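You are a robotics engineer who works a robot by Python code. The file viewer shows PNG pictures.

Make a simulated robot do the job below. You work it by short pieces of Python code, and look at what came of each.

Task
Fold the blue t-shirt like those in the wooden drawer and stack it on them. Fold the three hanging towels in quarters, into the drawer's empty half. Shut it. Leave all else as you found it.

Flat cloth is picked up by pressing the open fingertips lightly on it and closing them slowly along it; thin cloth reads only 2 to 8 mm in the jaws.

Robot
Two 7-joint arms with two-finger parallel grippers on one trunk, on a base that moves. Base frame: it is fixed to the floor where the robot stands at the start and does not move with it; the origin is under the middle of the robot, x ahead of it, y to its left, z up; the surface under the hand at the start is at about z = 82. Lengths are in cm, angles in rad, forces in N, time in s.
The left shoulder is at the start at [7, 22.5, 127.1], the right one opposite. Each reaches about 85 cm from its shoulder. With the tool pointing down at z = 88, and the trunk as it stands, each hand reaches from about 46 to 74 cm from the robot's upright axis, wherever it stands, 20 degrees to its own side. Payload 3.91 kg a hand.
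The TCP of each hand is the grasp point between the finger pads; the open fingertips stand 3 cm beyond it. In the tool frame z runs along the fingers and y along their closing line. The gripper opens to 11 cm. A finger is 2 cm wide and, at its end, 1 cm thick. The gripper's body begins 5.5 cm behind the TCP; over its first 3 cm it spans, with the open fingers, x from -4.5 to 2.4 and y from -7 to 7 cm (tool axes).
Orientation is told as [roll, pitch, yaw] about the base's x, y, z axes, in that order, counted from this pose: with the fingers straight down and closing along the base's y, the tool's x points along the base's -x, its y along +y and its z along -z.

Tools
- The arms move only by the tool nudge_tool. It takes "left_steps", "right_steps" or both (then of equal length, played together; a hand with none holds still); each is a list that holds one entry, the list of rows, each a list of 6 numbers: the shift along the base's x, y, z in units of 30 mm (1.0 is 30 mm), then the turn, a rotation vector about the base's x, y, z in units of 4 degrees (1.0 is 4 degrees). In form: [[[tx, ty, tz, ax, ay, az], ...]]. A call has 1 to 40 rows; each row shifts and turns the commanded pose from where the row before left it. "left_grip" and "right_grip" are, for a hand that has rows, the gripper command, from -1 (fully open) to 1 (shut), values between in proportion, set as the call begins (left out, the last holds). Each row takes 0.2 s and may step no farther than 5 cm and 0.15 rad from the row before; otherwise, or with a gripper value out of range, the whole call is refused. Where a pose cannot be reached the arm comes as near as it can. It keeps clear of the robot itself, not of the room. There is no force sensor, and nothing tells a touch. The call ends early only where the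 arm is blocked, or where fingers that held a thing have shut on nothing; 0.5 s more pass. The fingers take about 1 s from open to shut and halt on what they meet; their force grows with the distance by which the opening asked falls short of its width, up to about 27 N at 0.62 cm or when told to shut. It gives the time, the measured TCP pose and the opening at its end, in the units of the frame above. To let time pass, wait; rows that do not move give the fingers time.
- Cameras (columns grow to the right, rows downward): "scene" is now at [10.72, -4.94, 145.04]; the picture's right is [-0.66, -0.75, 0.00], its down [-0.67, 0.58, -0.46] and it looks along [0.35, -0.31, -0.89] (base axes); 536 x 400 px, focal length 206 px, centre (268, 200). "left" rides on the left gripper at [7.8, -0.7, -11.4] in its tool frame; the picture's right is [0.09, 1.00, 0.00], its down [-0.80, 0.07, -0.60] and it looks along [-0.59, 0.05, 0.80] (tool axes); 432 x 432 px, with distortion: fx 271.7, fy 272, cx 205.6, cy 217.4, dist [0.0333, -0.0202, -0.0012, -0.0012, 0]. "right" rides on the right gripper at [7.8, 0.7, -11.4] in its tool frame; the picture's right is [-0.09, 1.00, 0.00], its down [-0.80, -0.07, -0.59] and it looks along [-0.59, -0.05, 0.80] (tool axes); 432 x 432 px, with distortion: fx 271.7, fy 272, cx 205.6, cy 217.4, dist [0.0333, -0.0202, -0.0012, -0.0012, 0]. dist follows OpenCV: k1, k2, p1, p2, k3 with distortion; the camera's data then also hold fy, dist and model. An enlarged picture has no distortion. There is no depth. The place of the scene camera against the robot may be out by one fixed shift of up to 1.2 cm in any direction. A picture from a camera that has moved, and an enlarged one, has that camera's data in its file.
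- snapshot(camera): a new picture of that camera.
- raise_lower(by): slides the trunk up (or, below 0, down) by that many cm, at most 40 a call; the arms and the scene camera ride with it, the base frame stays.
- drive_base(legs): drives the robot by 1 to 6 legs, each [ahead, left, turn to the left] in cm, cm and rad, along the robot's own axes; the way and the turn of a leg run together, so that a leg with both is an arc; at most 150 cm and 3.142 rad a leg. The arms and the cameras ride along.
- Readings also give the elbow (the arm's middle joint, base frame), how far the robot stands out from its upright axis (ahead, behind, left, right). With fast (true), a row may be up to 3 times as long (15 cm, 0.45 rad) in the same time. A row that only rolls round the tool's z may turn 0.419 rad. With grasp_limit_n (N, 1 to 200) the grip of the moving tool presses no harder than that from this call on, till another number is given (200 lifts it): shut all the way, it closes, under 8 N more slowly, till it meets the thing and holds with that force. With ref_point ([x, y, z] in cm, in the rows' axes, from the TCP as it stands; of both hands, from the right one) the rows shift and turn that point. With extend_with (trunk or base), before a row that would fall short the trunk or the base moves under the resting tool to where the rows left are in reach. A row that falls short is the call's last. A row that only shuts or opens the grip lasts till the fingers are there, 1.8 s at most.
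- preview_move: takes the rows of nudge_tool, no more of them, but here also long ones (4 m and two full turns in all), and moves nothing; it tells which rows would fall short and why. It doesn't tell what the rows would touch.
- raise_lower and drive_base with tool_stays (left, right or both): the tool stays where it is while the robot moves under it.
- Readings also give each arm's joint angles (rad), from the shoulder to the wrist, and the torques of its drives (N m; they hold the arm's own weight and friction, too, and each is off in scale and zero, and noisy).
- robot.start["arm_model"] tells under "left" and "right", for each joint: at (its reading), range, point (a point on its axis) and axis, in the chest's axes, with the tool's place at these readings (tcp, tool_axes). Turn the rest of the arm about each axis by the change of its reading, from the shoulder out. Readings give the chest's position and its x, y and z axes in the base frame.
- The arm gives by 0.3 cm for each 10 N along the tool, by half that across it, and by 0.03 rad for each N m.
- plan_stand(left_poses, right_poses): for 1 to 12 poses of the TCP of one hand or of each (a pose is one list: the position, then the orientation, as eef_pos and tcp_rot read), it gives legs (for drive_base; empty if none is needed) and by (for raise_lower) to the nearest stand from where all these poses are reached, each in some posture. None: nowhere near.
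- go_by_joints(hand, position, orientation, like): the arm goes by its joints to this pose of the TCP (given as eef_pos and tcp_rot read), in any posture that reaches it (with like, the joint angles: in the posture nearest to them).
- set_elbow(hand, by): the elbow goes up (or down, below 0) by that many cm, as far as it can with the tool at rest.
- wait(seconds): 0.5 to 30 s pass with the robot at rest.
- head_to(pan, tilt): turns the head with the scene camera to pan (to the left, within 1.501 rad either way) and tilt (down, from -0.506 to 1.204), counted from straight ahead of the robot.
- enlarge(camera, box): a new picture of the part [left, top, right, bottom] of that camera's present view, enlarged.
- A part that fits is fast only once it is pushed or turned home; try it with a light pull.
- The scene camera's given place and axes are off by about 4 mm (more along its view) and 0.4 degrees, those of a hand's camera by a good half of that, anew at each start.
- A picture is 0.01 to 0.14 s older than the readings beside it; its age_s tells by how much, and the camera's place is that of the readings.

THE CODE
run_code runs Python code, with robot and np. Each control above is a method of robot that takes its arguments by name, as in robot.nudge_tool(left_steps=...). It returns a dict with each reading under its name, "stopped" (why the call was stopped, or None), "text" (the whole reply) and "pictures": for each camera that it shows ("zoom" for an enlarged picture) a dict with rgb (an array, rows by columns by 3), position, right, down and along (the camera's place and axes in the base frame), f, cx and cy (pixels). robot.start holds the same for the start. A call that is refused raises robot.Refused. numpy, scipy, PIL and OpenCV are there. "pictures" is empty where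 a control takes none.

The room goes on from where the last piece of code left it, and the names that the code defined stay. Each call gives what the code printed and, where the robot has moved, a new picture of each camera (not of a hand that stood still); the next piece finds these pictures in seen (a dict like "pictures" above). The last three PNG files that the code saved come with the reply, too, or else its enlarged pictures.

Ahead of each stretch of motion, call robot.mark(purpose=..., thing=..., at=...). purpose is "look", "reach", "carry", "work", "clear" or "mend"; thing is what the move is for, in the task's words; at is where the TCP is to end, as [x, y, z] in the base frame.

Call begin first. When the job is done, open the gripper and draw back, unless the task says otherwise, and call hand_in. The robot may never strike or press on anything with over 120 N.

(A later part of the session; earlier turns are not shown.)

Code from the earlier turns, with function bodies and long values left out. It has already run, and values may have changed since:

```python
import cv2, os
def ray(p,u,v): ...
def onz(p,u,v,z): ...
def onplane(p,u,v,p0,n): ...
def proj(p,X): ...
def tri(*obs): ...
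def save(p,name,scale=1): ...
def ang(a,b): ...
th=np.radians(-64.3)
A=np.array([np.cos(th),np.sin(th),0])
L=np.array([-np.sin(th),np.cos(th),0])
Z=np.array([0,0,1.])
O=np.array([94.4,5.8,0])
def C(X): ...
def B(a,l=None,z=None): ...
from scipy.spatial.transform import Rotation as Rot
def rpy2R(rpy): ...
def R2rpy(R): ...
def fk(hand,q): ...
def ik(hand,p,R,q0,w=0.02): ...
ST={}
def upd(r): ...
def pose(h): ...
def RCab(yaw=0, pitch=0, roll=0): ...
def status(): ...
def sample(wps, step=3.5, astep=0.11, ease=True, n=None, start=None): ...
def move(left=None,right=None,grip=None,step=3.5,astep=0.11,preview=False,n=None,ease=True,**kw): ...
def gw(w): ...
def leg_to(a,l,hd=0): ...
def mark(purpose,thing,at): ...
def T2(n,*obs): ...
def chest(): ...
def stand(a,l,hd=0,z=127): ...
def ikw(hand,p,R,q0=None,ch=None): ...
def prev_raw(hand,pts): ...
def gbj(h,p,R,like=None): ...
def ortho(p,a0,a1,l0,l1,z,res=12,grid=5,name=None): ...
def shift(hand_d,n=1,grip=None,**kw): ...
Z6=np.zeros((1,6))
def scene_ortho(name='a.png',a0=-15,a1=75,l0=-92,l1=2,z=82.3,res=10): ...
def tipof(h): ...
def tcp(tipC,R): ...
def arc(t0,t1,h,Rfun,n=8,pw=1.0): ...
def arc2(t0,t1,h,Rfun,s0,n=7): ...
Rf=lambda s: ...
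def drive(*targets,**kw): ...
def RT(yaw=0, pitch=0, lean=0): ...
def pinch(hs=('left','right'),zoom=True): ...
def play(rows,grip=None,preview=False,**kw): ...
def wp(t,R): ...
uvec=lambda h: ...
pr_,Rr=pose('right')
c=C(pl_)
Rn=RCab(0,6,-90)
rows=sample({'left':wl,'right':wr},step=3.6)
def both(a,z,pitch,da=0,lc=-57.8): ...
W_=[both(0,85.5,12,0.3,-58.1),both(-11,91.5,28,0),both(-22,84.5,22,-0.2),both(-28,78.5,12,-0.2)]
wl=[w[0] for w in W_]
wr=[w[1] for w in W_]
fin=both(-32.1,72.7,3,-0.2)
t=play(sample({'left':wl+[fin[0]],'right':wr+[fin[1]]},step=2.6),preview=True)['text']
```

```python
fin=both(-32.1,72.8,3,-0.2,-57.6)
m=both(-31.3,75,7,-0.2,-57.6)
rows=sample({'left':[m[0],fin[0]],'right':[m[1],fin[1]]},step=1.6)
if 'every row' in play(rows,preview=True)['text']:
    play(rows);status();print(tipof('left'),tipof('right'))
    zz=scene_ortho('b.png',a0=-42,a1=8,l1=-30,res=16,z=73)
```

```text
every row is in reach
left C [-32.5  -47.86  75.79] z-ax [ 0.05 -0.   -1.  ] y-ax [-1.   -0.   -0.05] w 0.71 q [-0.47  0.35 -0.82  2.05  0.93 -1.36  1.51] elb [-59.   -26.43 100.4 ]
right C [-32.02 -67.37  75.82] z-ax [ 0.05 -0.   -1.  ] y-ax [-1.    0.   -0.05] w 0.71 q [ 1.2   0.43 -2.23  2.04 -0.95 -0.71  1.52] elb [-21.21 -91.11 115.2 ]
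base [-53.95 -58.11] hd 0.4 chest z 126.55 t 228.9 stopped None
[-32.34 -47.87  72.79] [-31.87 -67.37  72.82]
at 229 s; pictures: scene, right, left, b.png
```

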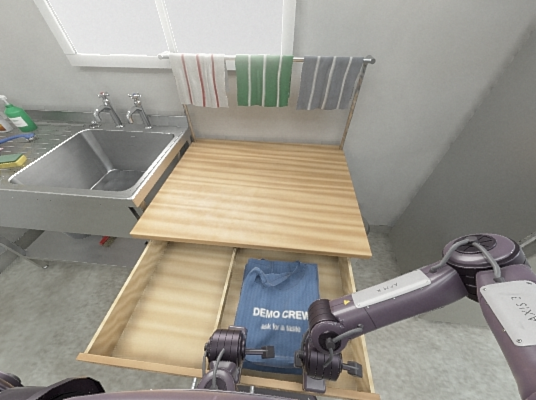

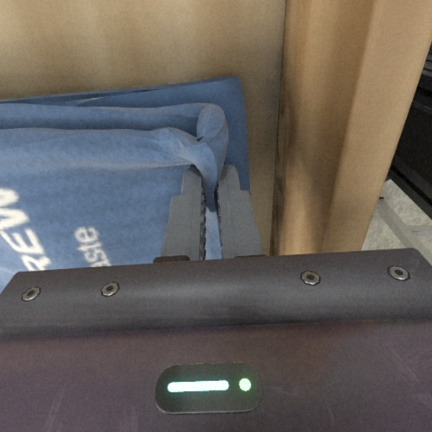

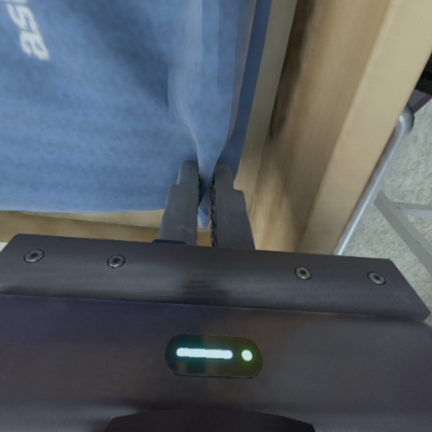

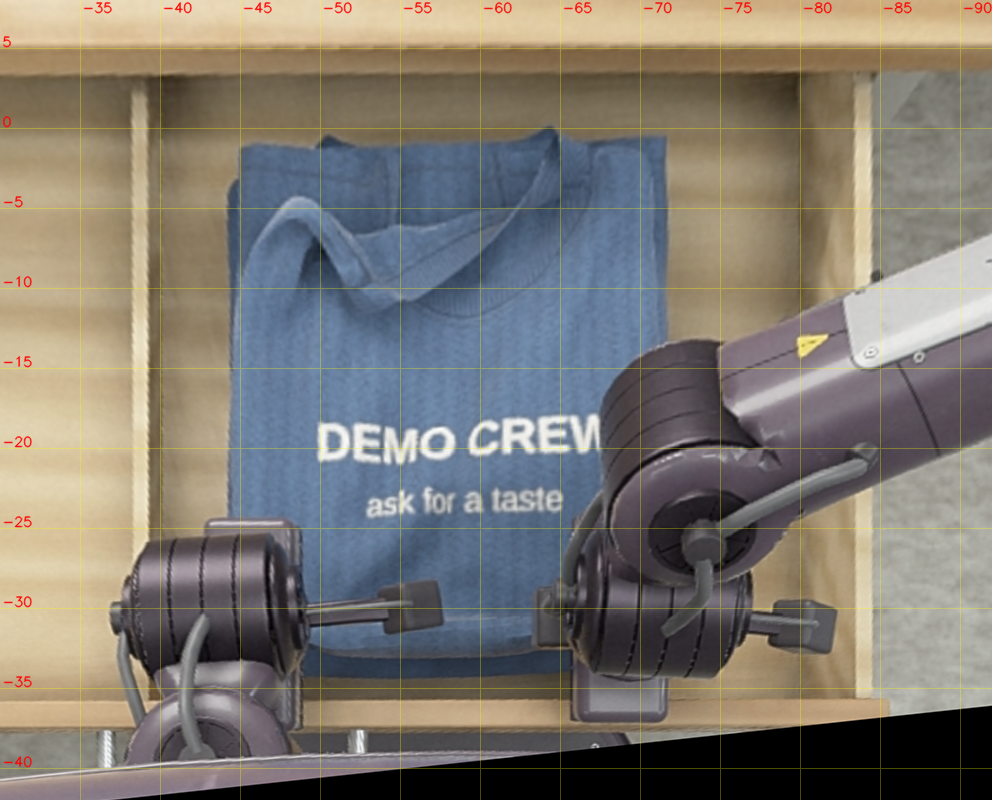

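```python
play({'left':Z6},grip={'left':gw(2.4)})
tl=tipof('left')
wl=[wp(tl+[0.3,0,4],RCab(0,5,-90)),wp((-24,-49.5,81),RCab(0,15,-90)),wp((-15,-51,79.5),RCab(0,25,-90))]
mark('mend','blue t-shirt, flipped shoulder',wl[-1][0])
move(left=wl,step=2.8)
status()
zl=robot.enlarge(camera='left',box=[0,20,260,280])['pictures']['zoom'];save(zl,'a.png',2)
zk=robot.enlarge(camera='scene',box=[235,250,305,302])['pictures']['zoom'];save(zk,'b.png',2)
```

```text
left C [-16.23 -51.04  82.19] z-ax [ 0.42  0.   -0.91] y-ax [-0.91 -0.   -0.42] w 2.41 q [-0.02  0.37 -0.98  1.97  0.91 -1.33  1.69] elb [-46.88 -25.93  98.  ]
right C [-32.05 -67.38  75.82] z-ax [ 0.05 -0.   -1.  ] y-ax [-1.    0.   -0.05] w 0.71 q [ 1.2   0.43 -2.23  2.04 -0.95 -0.71  1.52] elb [-21.21 -91.11 115.2 ]
base [-53.95 -58.11] hd 0.4 chest z 126.55 t 235.9 stopped None
at 236 s; pictures: scene, left, a.png, b.png
```

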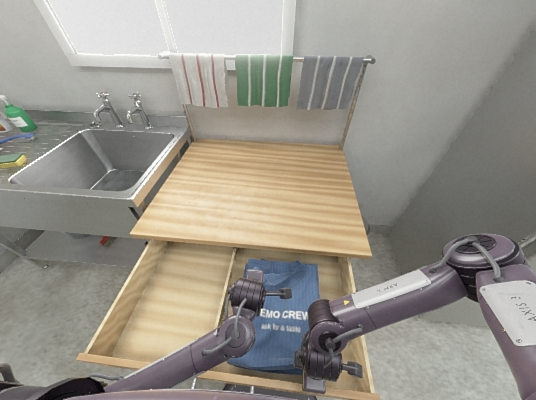

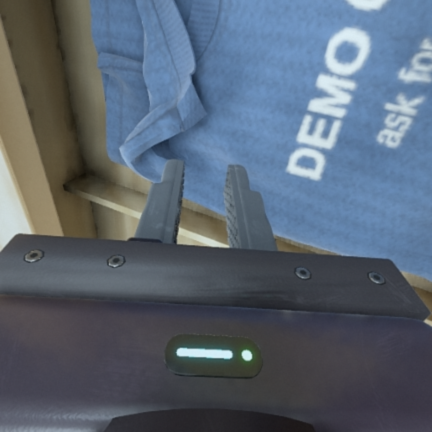

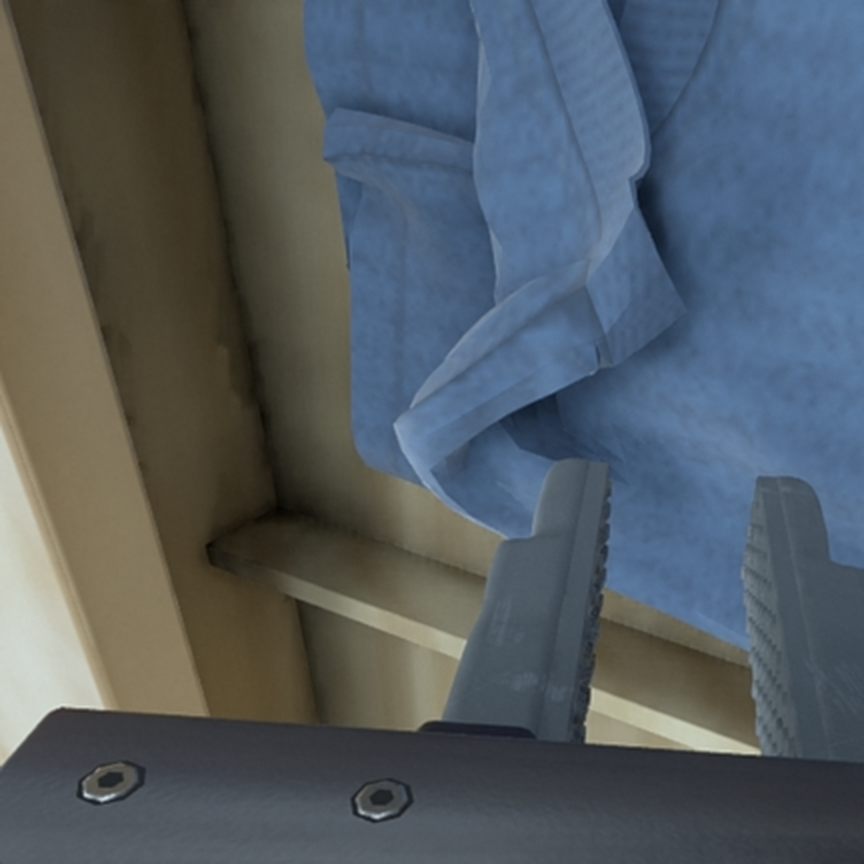

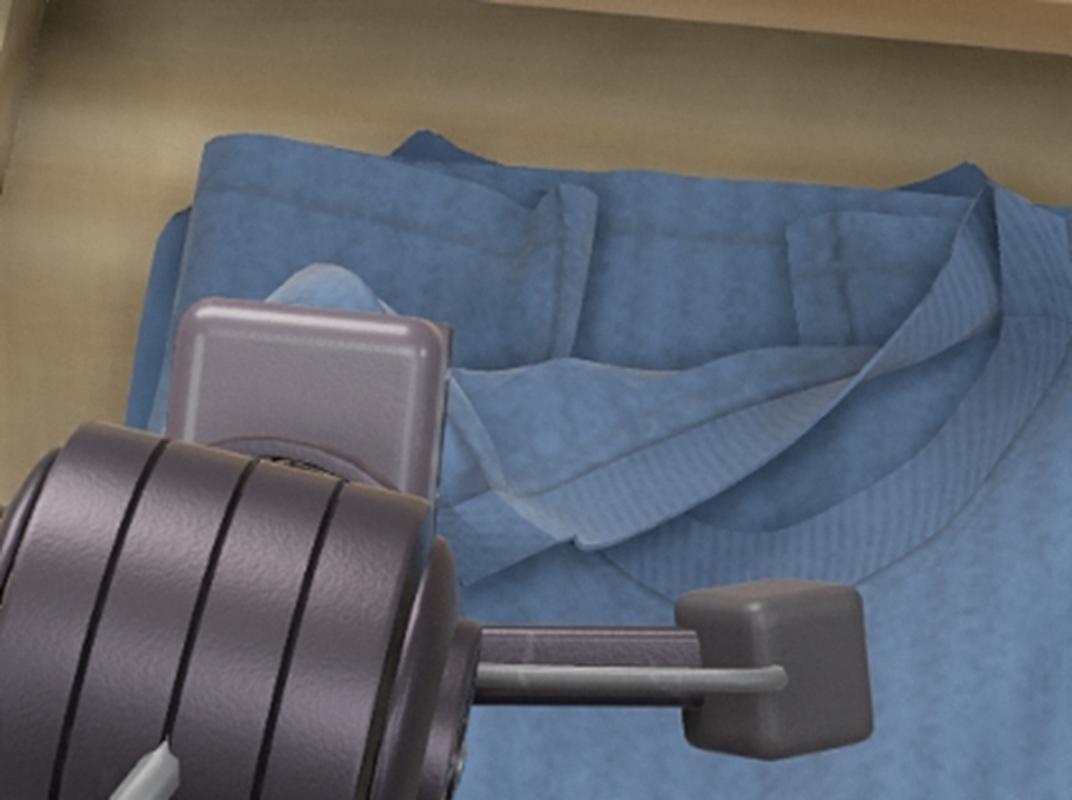

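```python
T2('collar tip',(zl,688,310),(zk,467,585))
T2('kink',(zl,632,183),(zk,577,540))
T2('corner',(zl,396,428),(zk,325,266))
T2('bend',(zl,587,262),(zk,503,492))
T2('hem corner',(zl,362,462),(zk,210,140))
T2('hem flap',(zl,333,112),(zk,597,193))
T2('shoulder pt',(zl,603,368),(zz,*(proj(zz,B(-9.3,-51.3,73))[0]*2)))
T2('D',(zl,*(proj(zl,onz(seen['left'],292,165,74))[0]*2)),(seen['scene'],2*255,2*311)) if False else None
```

```text
collar tip [-12.25 -52.88  73.96] [0.17 0.17]
kink [-11.06 -55.27  74.44] [0.09 0.09]
corner [ -5.44 -48.77  75.42] [0.08 0.08]
bend [-10.01 -53.48  74.21] [0.04 0.04]
hem corner [ -0.31 -44.81  71.26] [0.09 0.09]
hem flap [ -0.89 -54.97  71.46] [0.01 0.01]
shoulder pt [-10.17 -51.29  74.21] [0.36 0.36]
at 236 s; pictures: none, as the robot has not moved
```

```python
wl=[wp((-14,-49.8,75),RCab(0,27,-90)),wp((-10.5,-50.0,73.2),RCab(0,30,-90)),wp((-5.5,-50.5,72.7),RCab(0,35,-90)),wp((-0.6,-50.8,72.4),RCab(0,38,-90))]
up=[wp((-5,-50,77),RCab(0,35,-90)),wp((-12,-46,82),RCab(0,25,-90))]
rows=sample({'left':wl},step=1.7)
if 'every row' in play(rows,preview=True)['text']:
    mark('mend','blue t-shirt, lay the shoulder out',wl[-1][0])
    play(rows,grip={'left':gw(0.8)});status()
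    zl=robot.enlarge(camera='left',box=[100,0,360,260])['pictures']['zoom'];save(zl,'a.png',1.6)
```

```text
every row is in reach
left C [ -2.63 -50.96  75.05] z-ax [ 0.62  0.   -0.79] y-ax [-0.79  0.   -0.62] w 0.82 q [ 0.03  0.1  -0.64  1.46  0.45 -0.83  1.81] elb [-44.62 -33.46  96.6 ]
right C [-32.01 -67.35  75.83] z-ax [ 0.05 -0.   -1.  ] y-ax [-1.    0.   -0.05] w 0.71 q [ 1.2   0.43 -2.23  2.04 -0.94 -0.71  1.52] elb [-21.21 -91.11 115.2 ]
base [-53.96 -58.11] hd 0.4 chest z 126.53 t 239.1 stopped None
at 239 s; pictures: scene, left, a.png
```

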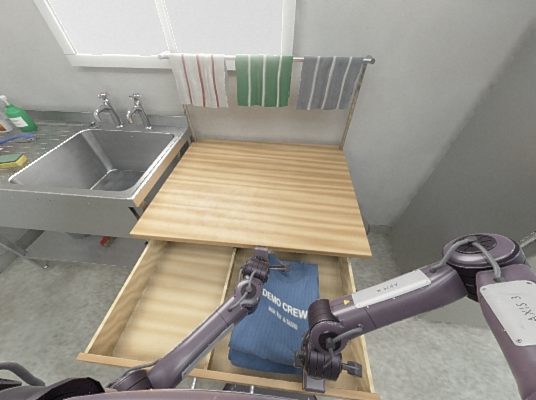

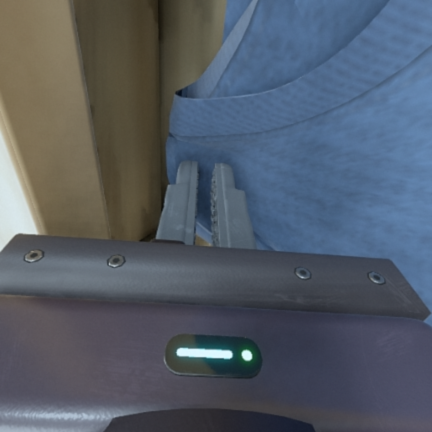

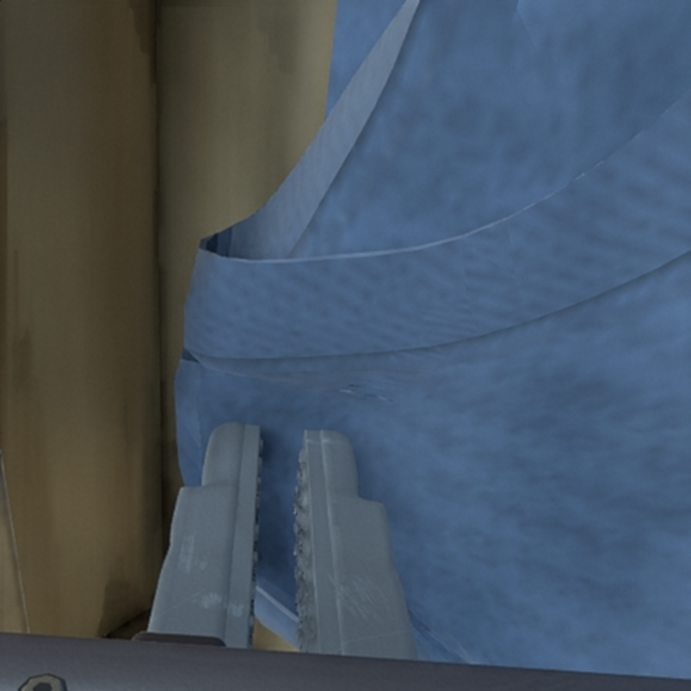

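```python
up=[wp((-3.5,-50.5,76.5),RCab(0,35,-90)),wp((-16,-46,81),RCab(0,22,-90)),wp((-28,-46,80),RCab(0,8,-90))]
mark('mend','blue t-shirt, left corner of the fold',up[-1][0])
move(left=up,step=2.8,grip={'left':gw(4.5)});status()
zz=scene_ortho('b.png',a0=-42,a1=8,l1=-30,res=16,z=73)
ortho(robot.snapshot(camera='left')['pictures']['left'],-38,-16,-60,-38,73,res=30,grid=2,name='a.png');
```

```text
left C [-28.23 -45.77  82.76] z-ax [ 0.14 -0.   -0.99] y-ax [-0.99 -0.   -0.14] w 4.52 q [-0.34  0.56 -0.84  2.27  0.7  -1.53  1.83] elb [-54.7  -20.51 101.4 ]
right C [-32.04 -67.35  75.82] z-ax [ 0.05 -0.   -1.  ] y-ax [-1.    0.   -0.05] w 0.71 q [ 1.2   0.43 -2.23  2.04 -0.95 -0.71  1.52] elb [-21.21 -91.11 115.2 ]
base [-53.95 -58.11] hd 0.4 chest z 126.47 t 242.1 stopped None
at 242 s; pictures: scene, left, b.png, a.png
```

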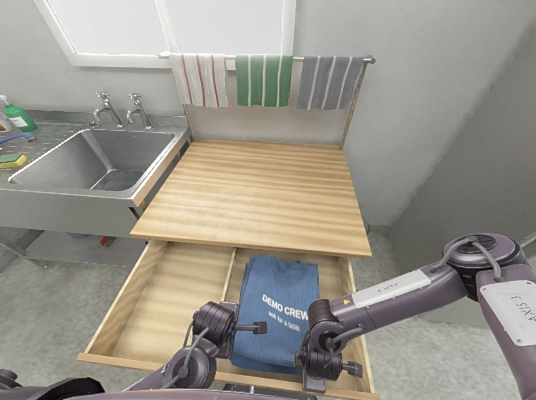

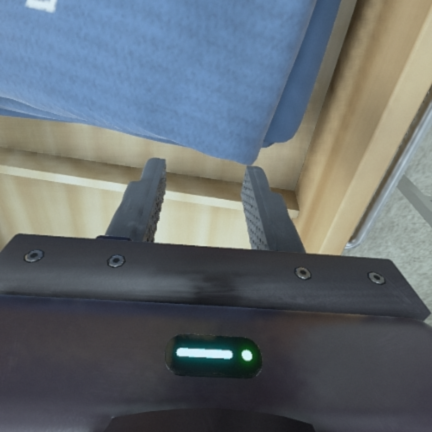

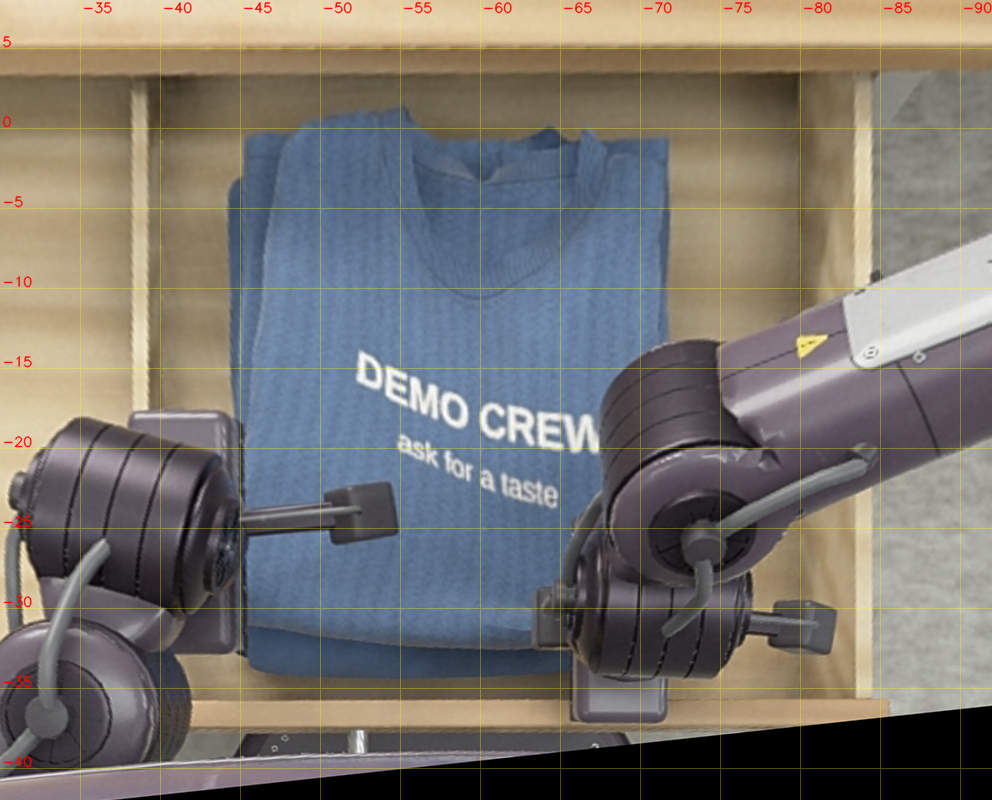

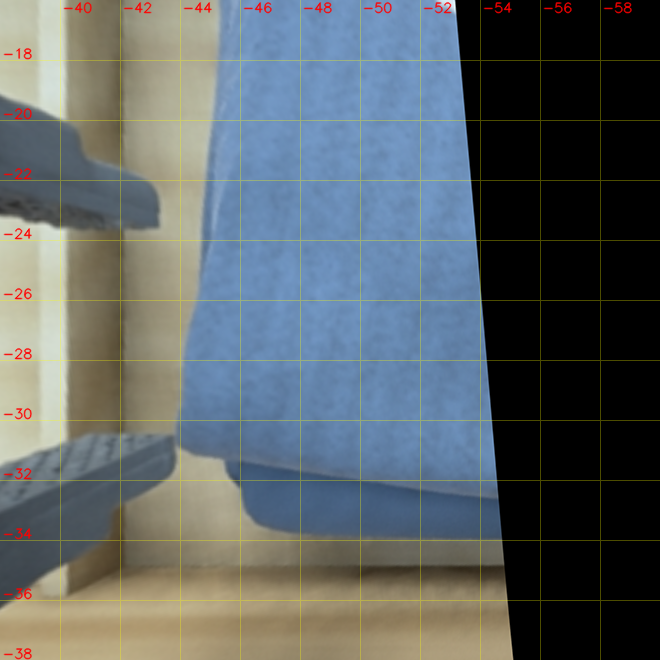

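```python
Rs=RCab(0,0,-90)
wl=[wp((-24,-48.5,76),Rs),wp((-24,-48.5,72.6),Rs)]
mark('mend','blue t-shirt, smooth the top layer forward',B(-28,-48,75.6))
move(left=wl,step=2,grip={'left':gw(2.5)});print(tipof('left'))
move(left=[wp((-27.8,-48.0,72.5),Rs)],step=1.0);print(tipof('left'))
zz=scene_ortho('b.png',a0=-42,a1=8,l1=-30,res=16,z=73)
```

```text
[-23.99 -48.49  72.64]
[-27.75 -48.09  72.5 ]
at 245 s; pictures: scene, left, b.png
```

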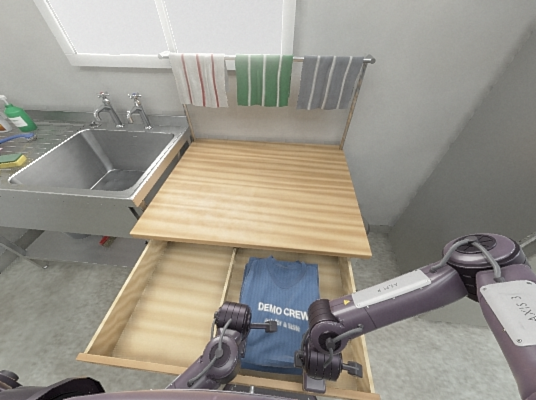

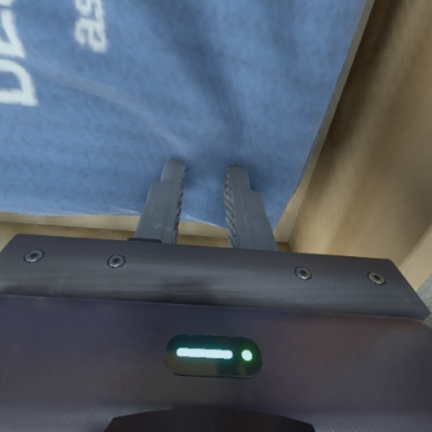

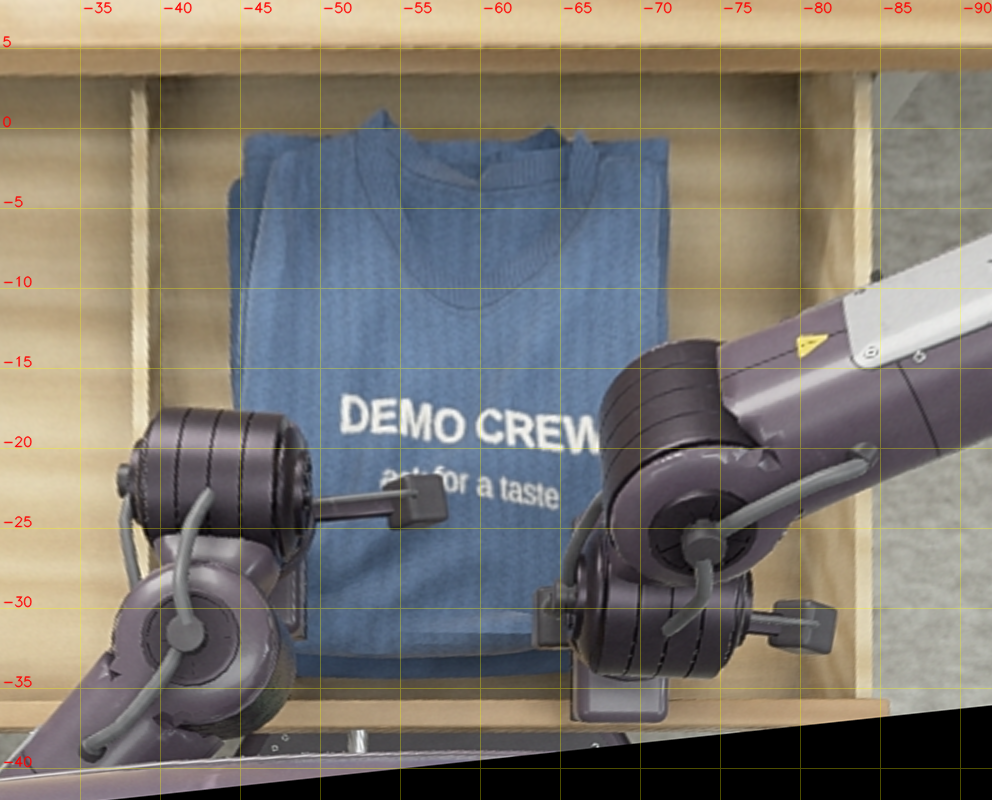

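```python
play({'right':Z6},grip={'right':gw(2.4)})
tl=tipof('left');tr=tipof('right')
wl=[wp(tl+[0,0,4],Rs),wp((-31,-38,83),RCab(0,25,-90))]
wr=[wp(tr+[0.3,0,4],RCab(0,3,-90)),wp((-24,-78,86),RCab(0,10,-90))]
mark('clear','blue t-shirt',wr[-1][0])
rows=sample({'left':wl,'right':wr},step=2.8)
if 'every row' in play(rows,preview=True)['text']:
    play(rows);status()
    zz=scene_ortho('b.png',a0=-42,a1=8,l1=-30,res=16,z=73.5)
    zr=robot.enlarge(camera='right',box=[0,0,432,290])['pictures']['zoom'];save(zr,'a.png',2)
```

```text
every row is in reach
left C [-32.27 -37.98  85.67] z-ax [ 0.42 -0.   -0.91] y-ax [-0.91  0.   -0.42] w 2.41 q [-0.56  1.13 -0.95  2.5   0.85 -1.01  2.09] elb [-54.03  -8.73 113.8 ]
right C [-24.43 -77.89  88.96] z-ax [ 0.17  0.   -0.99] y-ax [-0.99  0.   -0.17] w 2.41 q [ 1.6   1.03 -2.15  2.41 -1.11 -0.56  1.27] elb [ -29.86 -104.93  125.8 ]
base [-53.95 -58.11] hd 0.4 chest z 126.44 t 248.4 stopped None
at 248 s; pictures: scene, right, left, b.png, a.png
```

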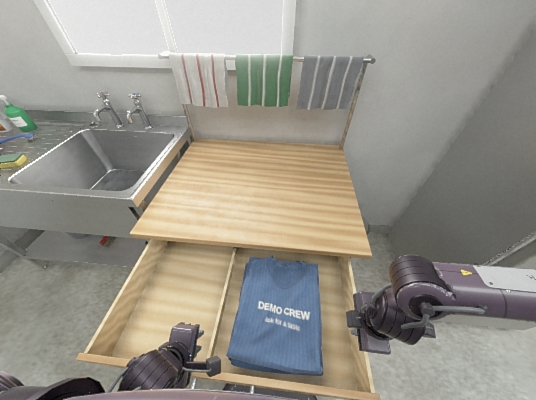

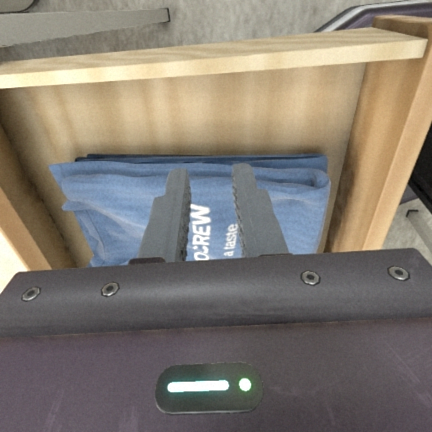

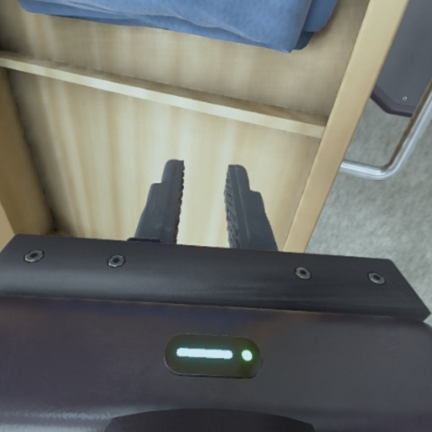

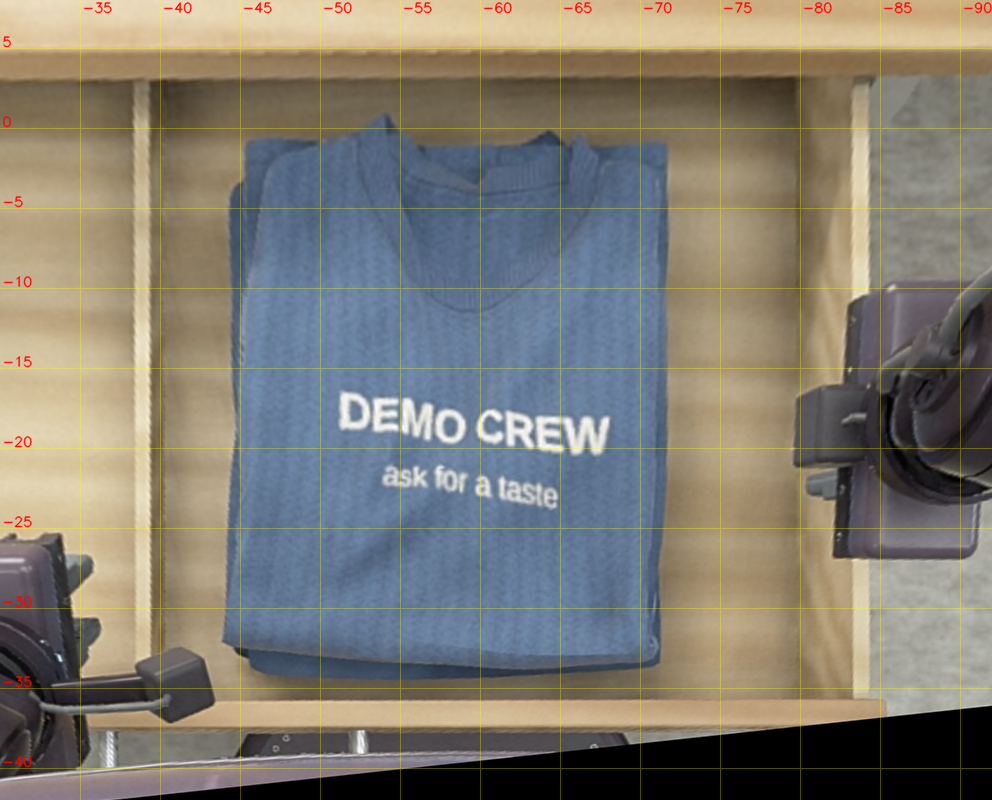

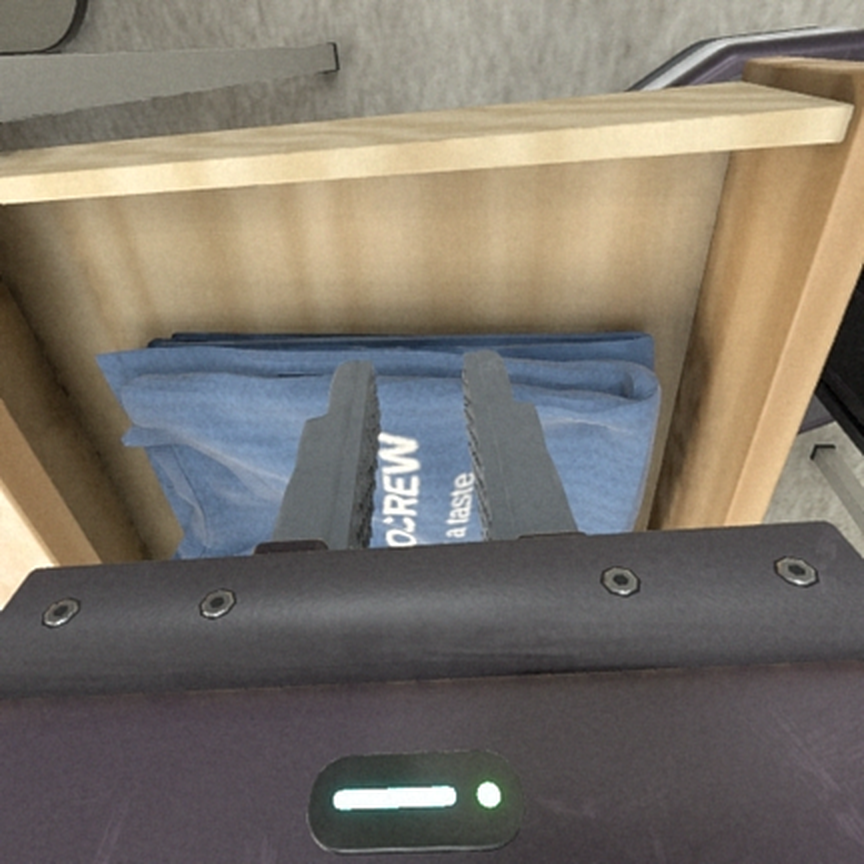

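```python
zk=robot.enlarge(camera='scene',box=[250,292,320,344])['pictures']['zoom'];save(zk,'a.png',1.6)
zr=robot.enlarge(camera='right',box=[170,200,250,280])['pictures']['zoom'];save(zr,'b.png',1.6)
# plane sweep between the head and right hand pictures
def height_at(p1,p2,a,l,zs,half=2.0,res=10):
    best=[]
    for z in zs:
        ims=[]
        for p in(p1,p2):
            aa=np.arange(a-half,a+half,1/res);ll=np.arange(l-half,l+half,1/res);Ag,Lg=np.meshgrid(aa,ll,indexing='ij')
            X=O+Ag[...,None]*A+Lg[...,None]*L+z*Z;uv=proj(p,X.reshape(-1,3)).reshape(*Ag.shape,2).astype(np.float32)
            g=cv2.remap(p['rgb'][...,0].astype(np.float32),uv[...,0]-.5,uv[...,1]-.5,cv2.INTER_LINEAR);g-=g.mean();ims.append(g/(np.linalg.norm(g)+1e-6))
        best.append((ims[0]*ims[1]).sum())
    i=int(np.argmax(best));return round(zs[i],2),round(float(best[i]),2)
for a_,l_ in ((-19,-66),(-19,-62),(-19,-60),(-23,-62.5)): print(a_,l_,height_at(zk,zr,a_,l_,np.arange(71,79,0.1)))
```

```text
-19 -66 (np.float64(77.8), 0.6)
-19 -62 (np.float64(76.9), 0.51)
-19 -60 (np.float64(76.9), 0.34)
-23 -62.5 (np.float64(76.0), 0.45)
at 248 s; pictures: a.png, b.png
```

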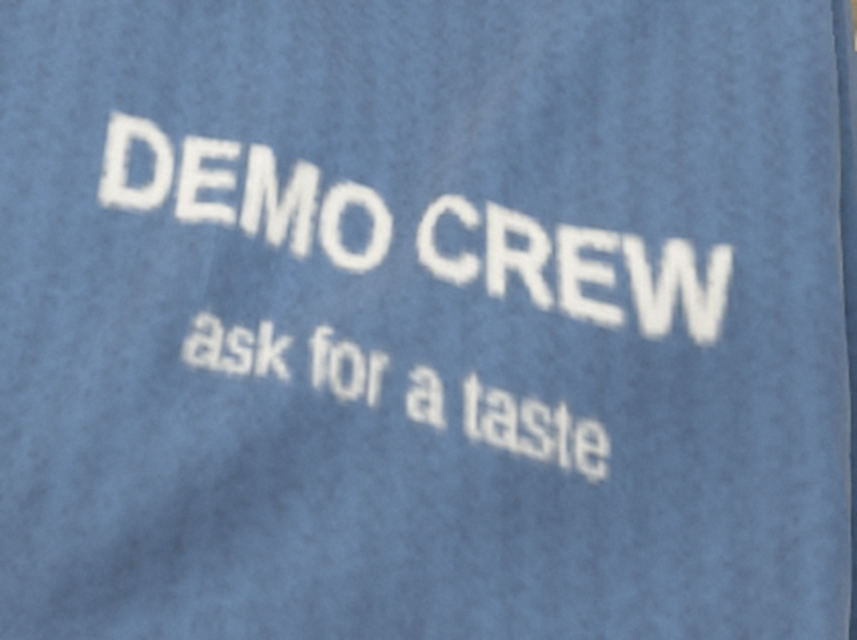

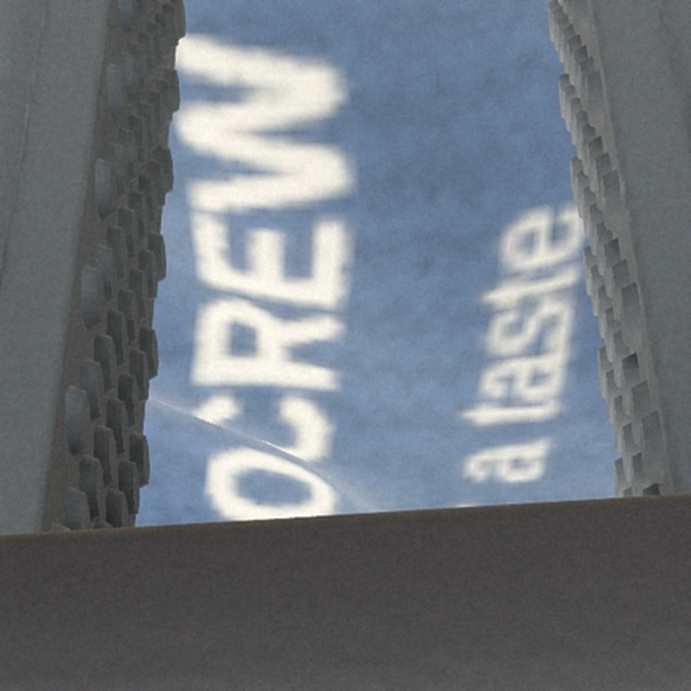

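```python
def T3(n,s,*obs):
    X,e=tri(*[(p,u/s,v/s) for p,u,v in obs]);print(n,C(X),np.round(e,2));return C(X)
T3('W foot',1.6,(zk,708,342),(zr,343,88))
T3('R foot',1.6,(zk,494,295),(zr,338,380))
T3('R top',1.6,(zk,490,204),(zr,193,378))
T3('a',1.6,(zk,425,398),(zr,505,462))
T3('O',1.6,(zk,355,226),(zr,272,500))
```

```text
W foot [-20.98 -67.23  74.41] [0.35 0.35]
R foot [-20.46 -61.76  74.36] [0.35 0.35]
R top [-18.22 -61.57  74.26] [0.29 0.29]
a [-22.94 -60.13  74.24] [0.33 0.33]
O [-18.91 -58.08  73.36] [0.33 0.33]
at 248 s; pictures: none, as the robot has not moved
```

```python
Rp=RCab(0,32,-90)
wl=[wp((-38.5,-40,82.5),Rp),wp((-41.2,-42,79.5),Rp),wp((-41,-42.5,75.8),Rp)]
push=[wp((-1.0,-43,75.8),Rp)]
t=play(sample({'left':wl+push},step=3),preview=True)['text']
if 'every row' in t:
    mark('reach','wooden drawer front',wl[-1][0])
    move(left=wl,step=2.6,grip={'left':1},grasp_limit_n=200)
    print(tipof('left'))
    mark('work','wooden drawer, push it in',push[-1][0])
    move(left=push,step=2.6);status();print(tipof('left'),ST['left_joint torques'])
```

```text
left hand would fall short: row 4 (row 4: the arm would meet the robot's body; short by 2.4 cm and 0.017 rad; another posture of the arm reaches the last pose; with extend_with the robot looks for a place from which the rows are in reach)
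at 248 s; pictures: scene
```

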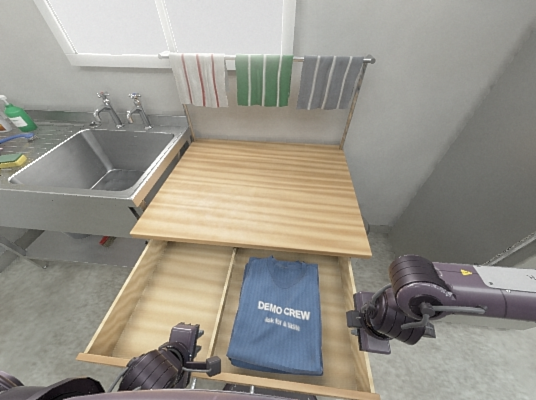

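```python
for l_,pit in ((-40,42),(-33,35),(-31,42)):
    Rp=RCab(0,pit,-90)
    wl=[wp((-37.5,l_,81.5),Rp),wp((-41.0,l_,79.3),Rp),wp((-40.8,l_,75.8),Rp)]
    push=[wp((-0.8,l_,75.8),Rp)]
    t=play(sample({'left':wl+push},step=3),preview=True)['text']
    if 'every row' in t: break
if 'every row' in t:
    print(l_,pit)
    mark('reach','wooden drawer front',wl[-1][0])
    move(left=wl,step=2.6,grip={'left':1},grasp_limit_n=200)
    print(tipof('left'))
    mark('work','wooden drawer, push it in',push[-1][0])
    move(left=push,step=2.6);status();print(tipof('left'),ST['left_joint torques'])
```

```text
every row is in reach
-40 42
[-40.81 -40.04  75.75]
left C [ -3.63 -39.87  78.07] z-ax [ 0.66  0.01 -0.75] y-ax [-0.75 -0.   -0.66] w 0.0 q [ 0.02  0.55 -0.66  1.71  0.11 -0.85  2.31] elb [-45.27 -20.5  100.4 ]
right C [-24.64 -77.92  89.  ] z-ax [ 0.17 -0.   -0.99] y-ax [-0.99  0.   -0.17] w 2.41 q [ 1.59  1.03 -2.15  2.41 -1.1  -0.56  1.27] elb [ -29.86 -104.93  125.9 ]
base [-53.95 -58.11] hd 0.4 chest z 126.55 t 254.0 stopped None
[ -1.66 -39.85  75.81] [14.63, 1.52, 8.27, 8.35, 1.62, 3.17, -0.03]
at 254 s; pictures: scene, left
```

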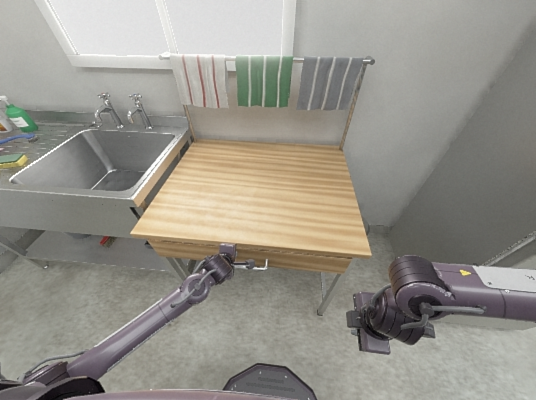

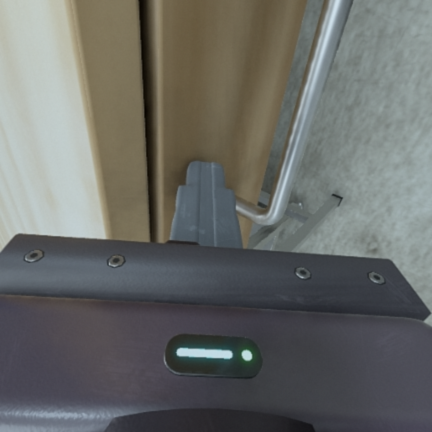

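```python
zT3=robot.enlarge(camera='scene',box=[270,40,390,130])['pictures']['zoom'];save(zT3,'a.png',2)
def body2base(x,y,z,stn=None):
    bx,by,h=stn or ST['robot x, y, heading'];c,s=np.cos(h),np.sin(h);return np.array([bx+c*x-s*y,by+s*x+c*y,z])
def ride(p,R,frm,to):
    # pose p,R held at stand frm -> pose at stand to; stands are (a,l,hd)
    Q=Rot.from_euler('z',to[2]-frm[2],degrees=True).as_matrix()
    return B(to[0],to[1],0)+Q@(p-B(frm[0],frm[1],0)),Q@R
def here():
    b=C([*ST['robot x, y, heading'][:2],0]);return (b[0],b[1],np.degrees(ST['robot x, y, heading'][2]-th))
S1=(-13.5,-58,-10)
for pit in (125,135):
  for zc in (122,126.5):
    R=RCab(0,pit,-90)
    print(pit,zc,ikw('left',tcp((59.1,-61.7,110),R),R,q0=[0.7,0,0,0.8,0,0.7,1.5],ch=stand(*S1,zc)),ikw('right',tcp((59.1,-80.4,110),R),R,q0=[0.7,0,0,0.8,0,0.7,-1.5],ch=stand(*S1,zc)))
```

```text
125 122 (array([ 0.39, -0.31, -0.15,  1.22,  0.26,  0.6 ,  1.27]), np.float64(1.587767903950441e-05), np.float64(8.452534224984462e-07), array([  7.81, -48.35,  96.47])) (array([ 0.48, -0.1 , -0.16,  1.16,  0.  ,  0.53, -1.58]), np.float64(1.3836197323751795e-05), np.float64(7.346983931134797e-07), array([  5.04, -80.66,  96.56]))
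125 126.5 (array([ 0.4 , -0.3 , -0.14,  1.09,  0.28,  0.72,  1.32]), np.float64(9.197440376532066e-06), np.float64(7.532785594970508e-07), array([  8.12, -48.11, 100.99])) (array([ 0.49, -0.1 , -0.15,  1.02, -0.  ,  0.66, -1.58]), np.float64(1.0274714045706247e-05), np.float64(4.5755118624299594e-07), array([  5.23, -80.66, 101.18]))
135 122 (array([ 0.49, -0.29, -0.11,  1.01,  0.21,  0.87,  1.29]), np.float64(8.909791370315572e-06), np.float64(3.736058623937346e-07), array([ 10.42, -48.17,  97.65])) (array([ 0.59, -0.11, -0.15,  0.92,  0.  ,  0.84, -1.58]), np.float64(4.337752399447256e-06), np.float64(8.747531777857105e-08), array([  7.72, -80.71,  98.43]))
135 126.5 (array([ 0.52, -0.29, -0.08,  0.84,  0.22,  1.01,  1.33]), np.float64(0.00018777642920077812), np.float64(5.05508532535796e-06), array([ 11.3 , -48.21, 102.68])) (array([ 0.63, -0.12, -0.14,  0.72,  0.  ,  0.99, -1.58]), np.float64(7.4811994805746994e-06), np.float64(6.434114310683769e-07), array([  8.72, -80.73, 103.75]))
at 254 s; pictures: a.png
```

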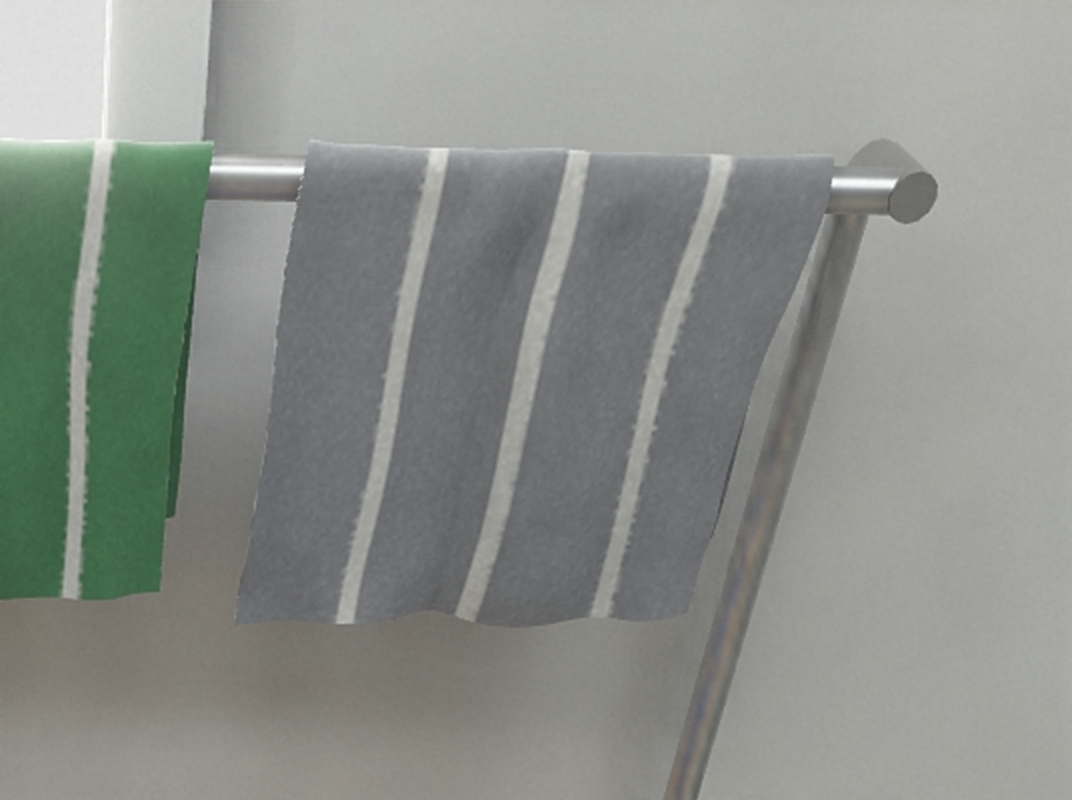

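```python
R1=RCab(0,112,-90)
pL,RL=ride(tcp((50,-61.7,107),R1),R1,S1,here());pR,RR=ride(tcp((50,-80.4,107),R1),R1,S1,here())
print(C(pL),C(pR))
tl=tipof('left')
wl=[wp(tl+[-3.5,0,3],Rp),wp((-4,-44,92),RCab(0,62,-90)),(pL,RL)]
qR=ikw('right',pR,RR,q0=[0.2,0.1,-0.2,1.5,0,0.3,-1.5]);print(qR)
rows=sample({'left':wl},step=3.6,astep=0.13)
if 'every row' in play(rows,preview=True)['text']:
    mark('reach','grey hanging towel, lower corners',B(57,-61.7,108))
    play(rows,grip={'left':gw(5)})
    gbj('right',pR,RR,like=qR[0])
    drive(S1)
    status()
    zl=robot.enlarge(camera='left',box=[60,0,360,300])['pictures']['zoom'];save(zl,'a.png',2)
    zr=robot.enlarge(camera='right',box=[60,0,360,300])['pictures']['zoom'];save(zr,'b.png',2)
    zk=robot.enlarge(camera='scene',box=[210,80,350,200])['pictures']['zoom'];save(zk,'c.png',2)
```

```text
[  6.45 -50.84 105.88] [  9.81 -69.23 105.88]
(array([ 0.09,  0.03, -0.23,  1.59,  0.07,  0.28, -1.53]), np.float64(3.19233774073095e-06), np.float64(1.8681839801263248e-07), array([-42.64, -80.27,  96.95]))
every row is in reach
Traceback (most recent call last):
  File "code92", line 12, in <module>
    gbj('right',pR,RR,like=qR[0])
    ~~~^^^^^^^^^^^^^^^^^^^^^^^^^^
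  File "code27", line 7, in gbj
    return upd(robot.go_by_joints(**a))
               ~~~~~~~~~~~~~~~~~~^^^^^
Refused: it found no way there; nothing moved
at 258 s; pictures: scene, left
```

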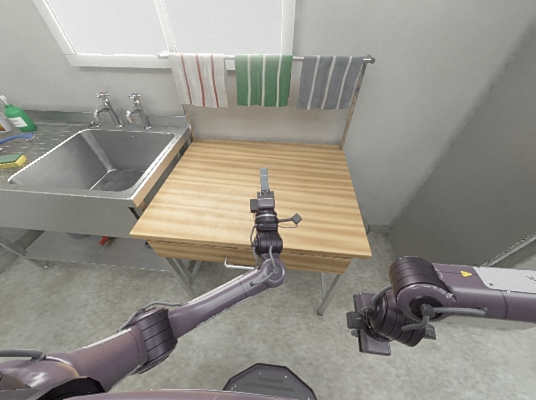

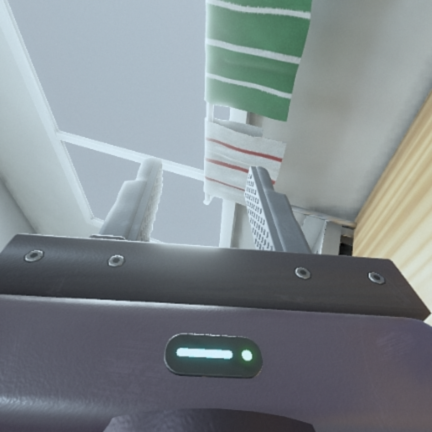

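```python
ok=False
for pos,pit in (((-2,-73,102),70),((-8,-75,99),45),((-12,-77,97),20)):
    R=RCab(5,pit,-90);q=ikw('right',B(pos),R,q0=[-0.2,0.1,-0.2,1.9,0,-0.6,-1.5])
    try:
        gbj('right',B(pos),R,like=q[0]);ok=True;print(pos,pit,q[0]);break
    except robot.Refused as e: print(pit,e)
if ok:
    rows=sample({'right':[(pR,RR)]},astep=0.13)
    if 'every row' in play(rows,preview=True)['text']:
        play(rows,grip={'right':gw(5)})
        drive(S1)
        zl=robot.enlarge(camera='left',box=[60,0,360,300])['pictures']['zoom'];save(zl,'a.png',2)
        zr=robot.enlarge(camera='right',box=[60,0,360,300])['pictures']['zoom'];save(zr,'b.png',2)
        zk=robot.enlarge(camera='scene',box=[210,80,350,200])['pictures']['zoom'];save(zk,'c.png',2)
status()
```

```text
(-2, -73, 102) 70 [-0.27  0.08 -0.25  2.23  0.22 -0.72 -1.65]
every row is in reach
left C [ 47.52 -61.49 105.79] z-ax [ 0.92 -0.    0.39] y-ax [ 0.39  0.01 -0.92] w 4.96 q [ 0.41  0.13 -1.03  1.4   1.18  0.05  1.79] elb [  9.49 -36.31  99.3 ]
right C [ 46.79 -79.87 105.98] z-ax [0.93 0.01 0.38] y-ax [ 0.38  0.   -0.93] w 5.0 q [ 0.37  0.47 -0.9   1.57  0.76  0.09 -1.04] elb [ -2.02 -94.8  101.4 ]
base [-14.35 -57.4 ] hd -9.9 chest z 126.44 t 267.5 stopped None
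at 267 s; pictures: scene, right, left, a.png, b.png, c.png
```

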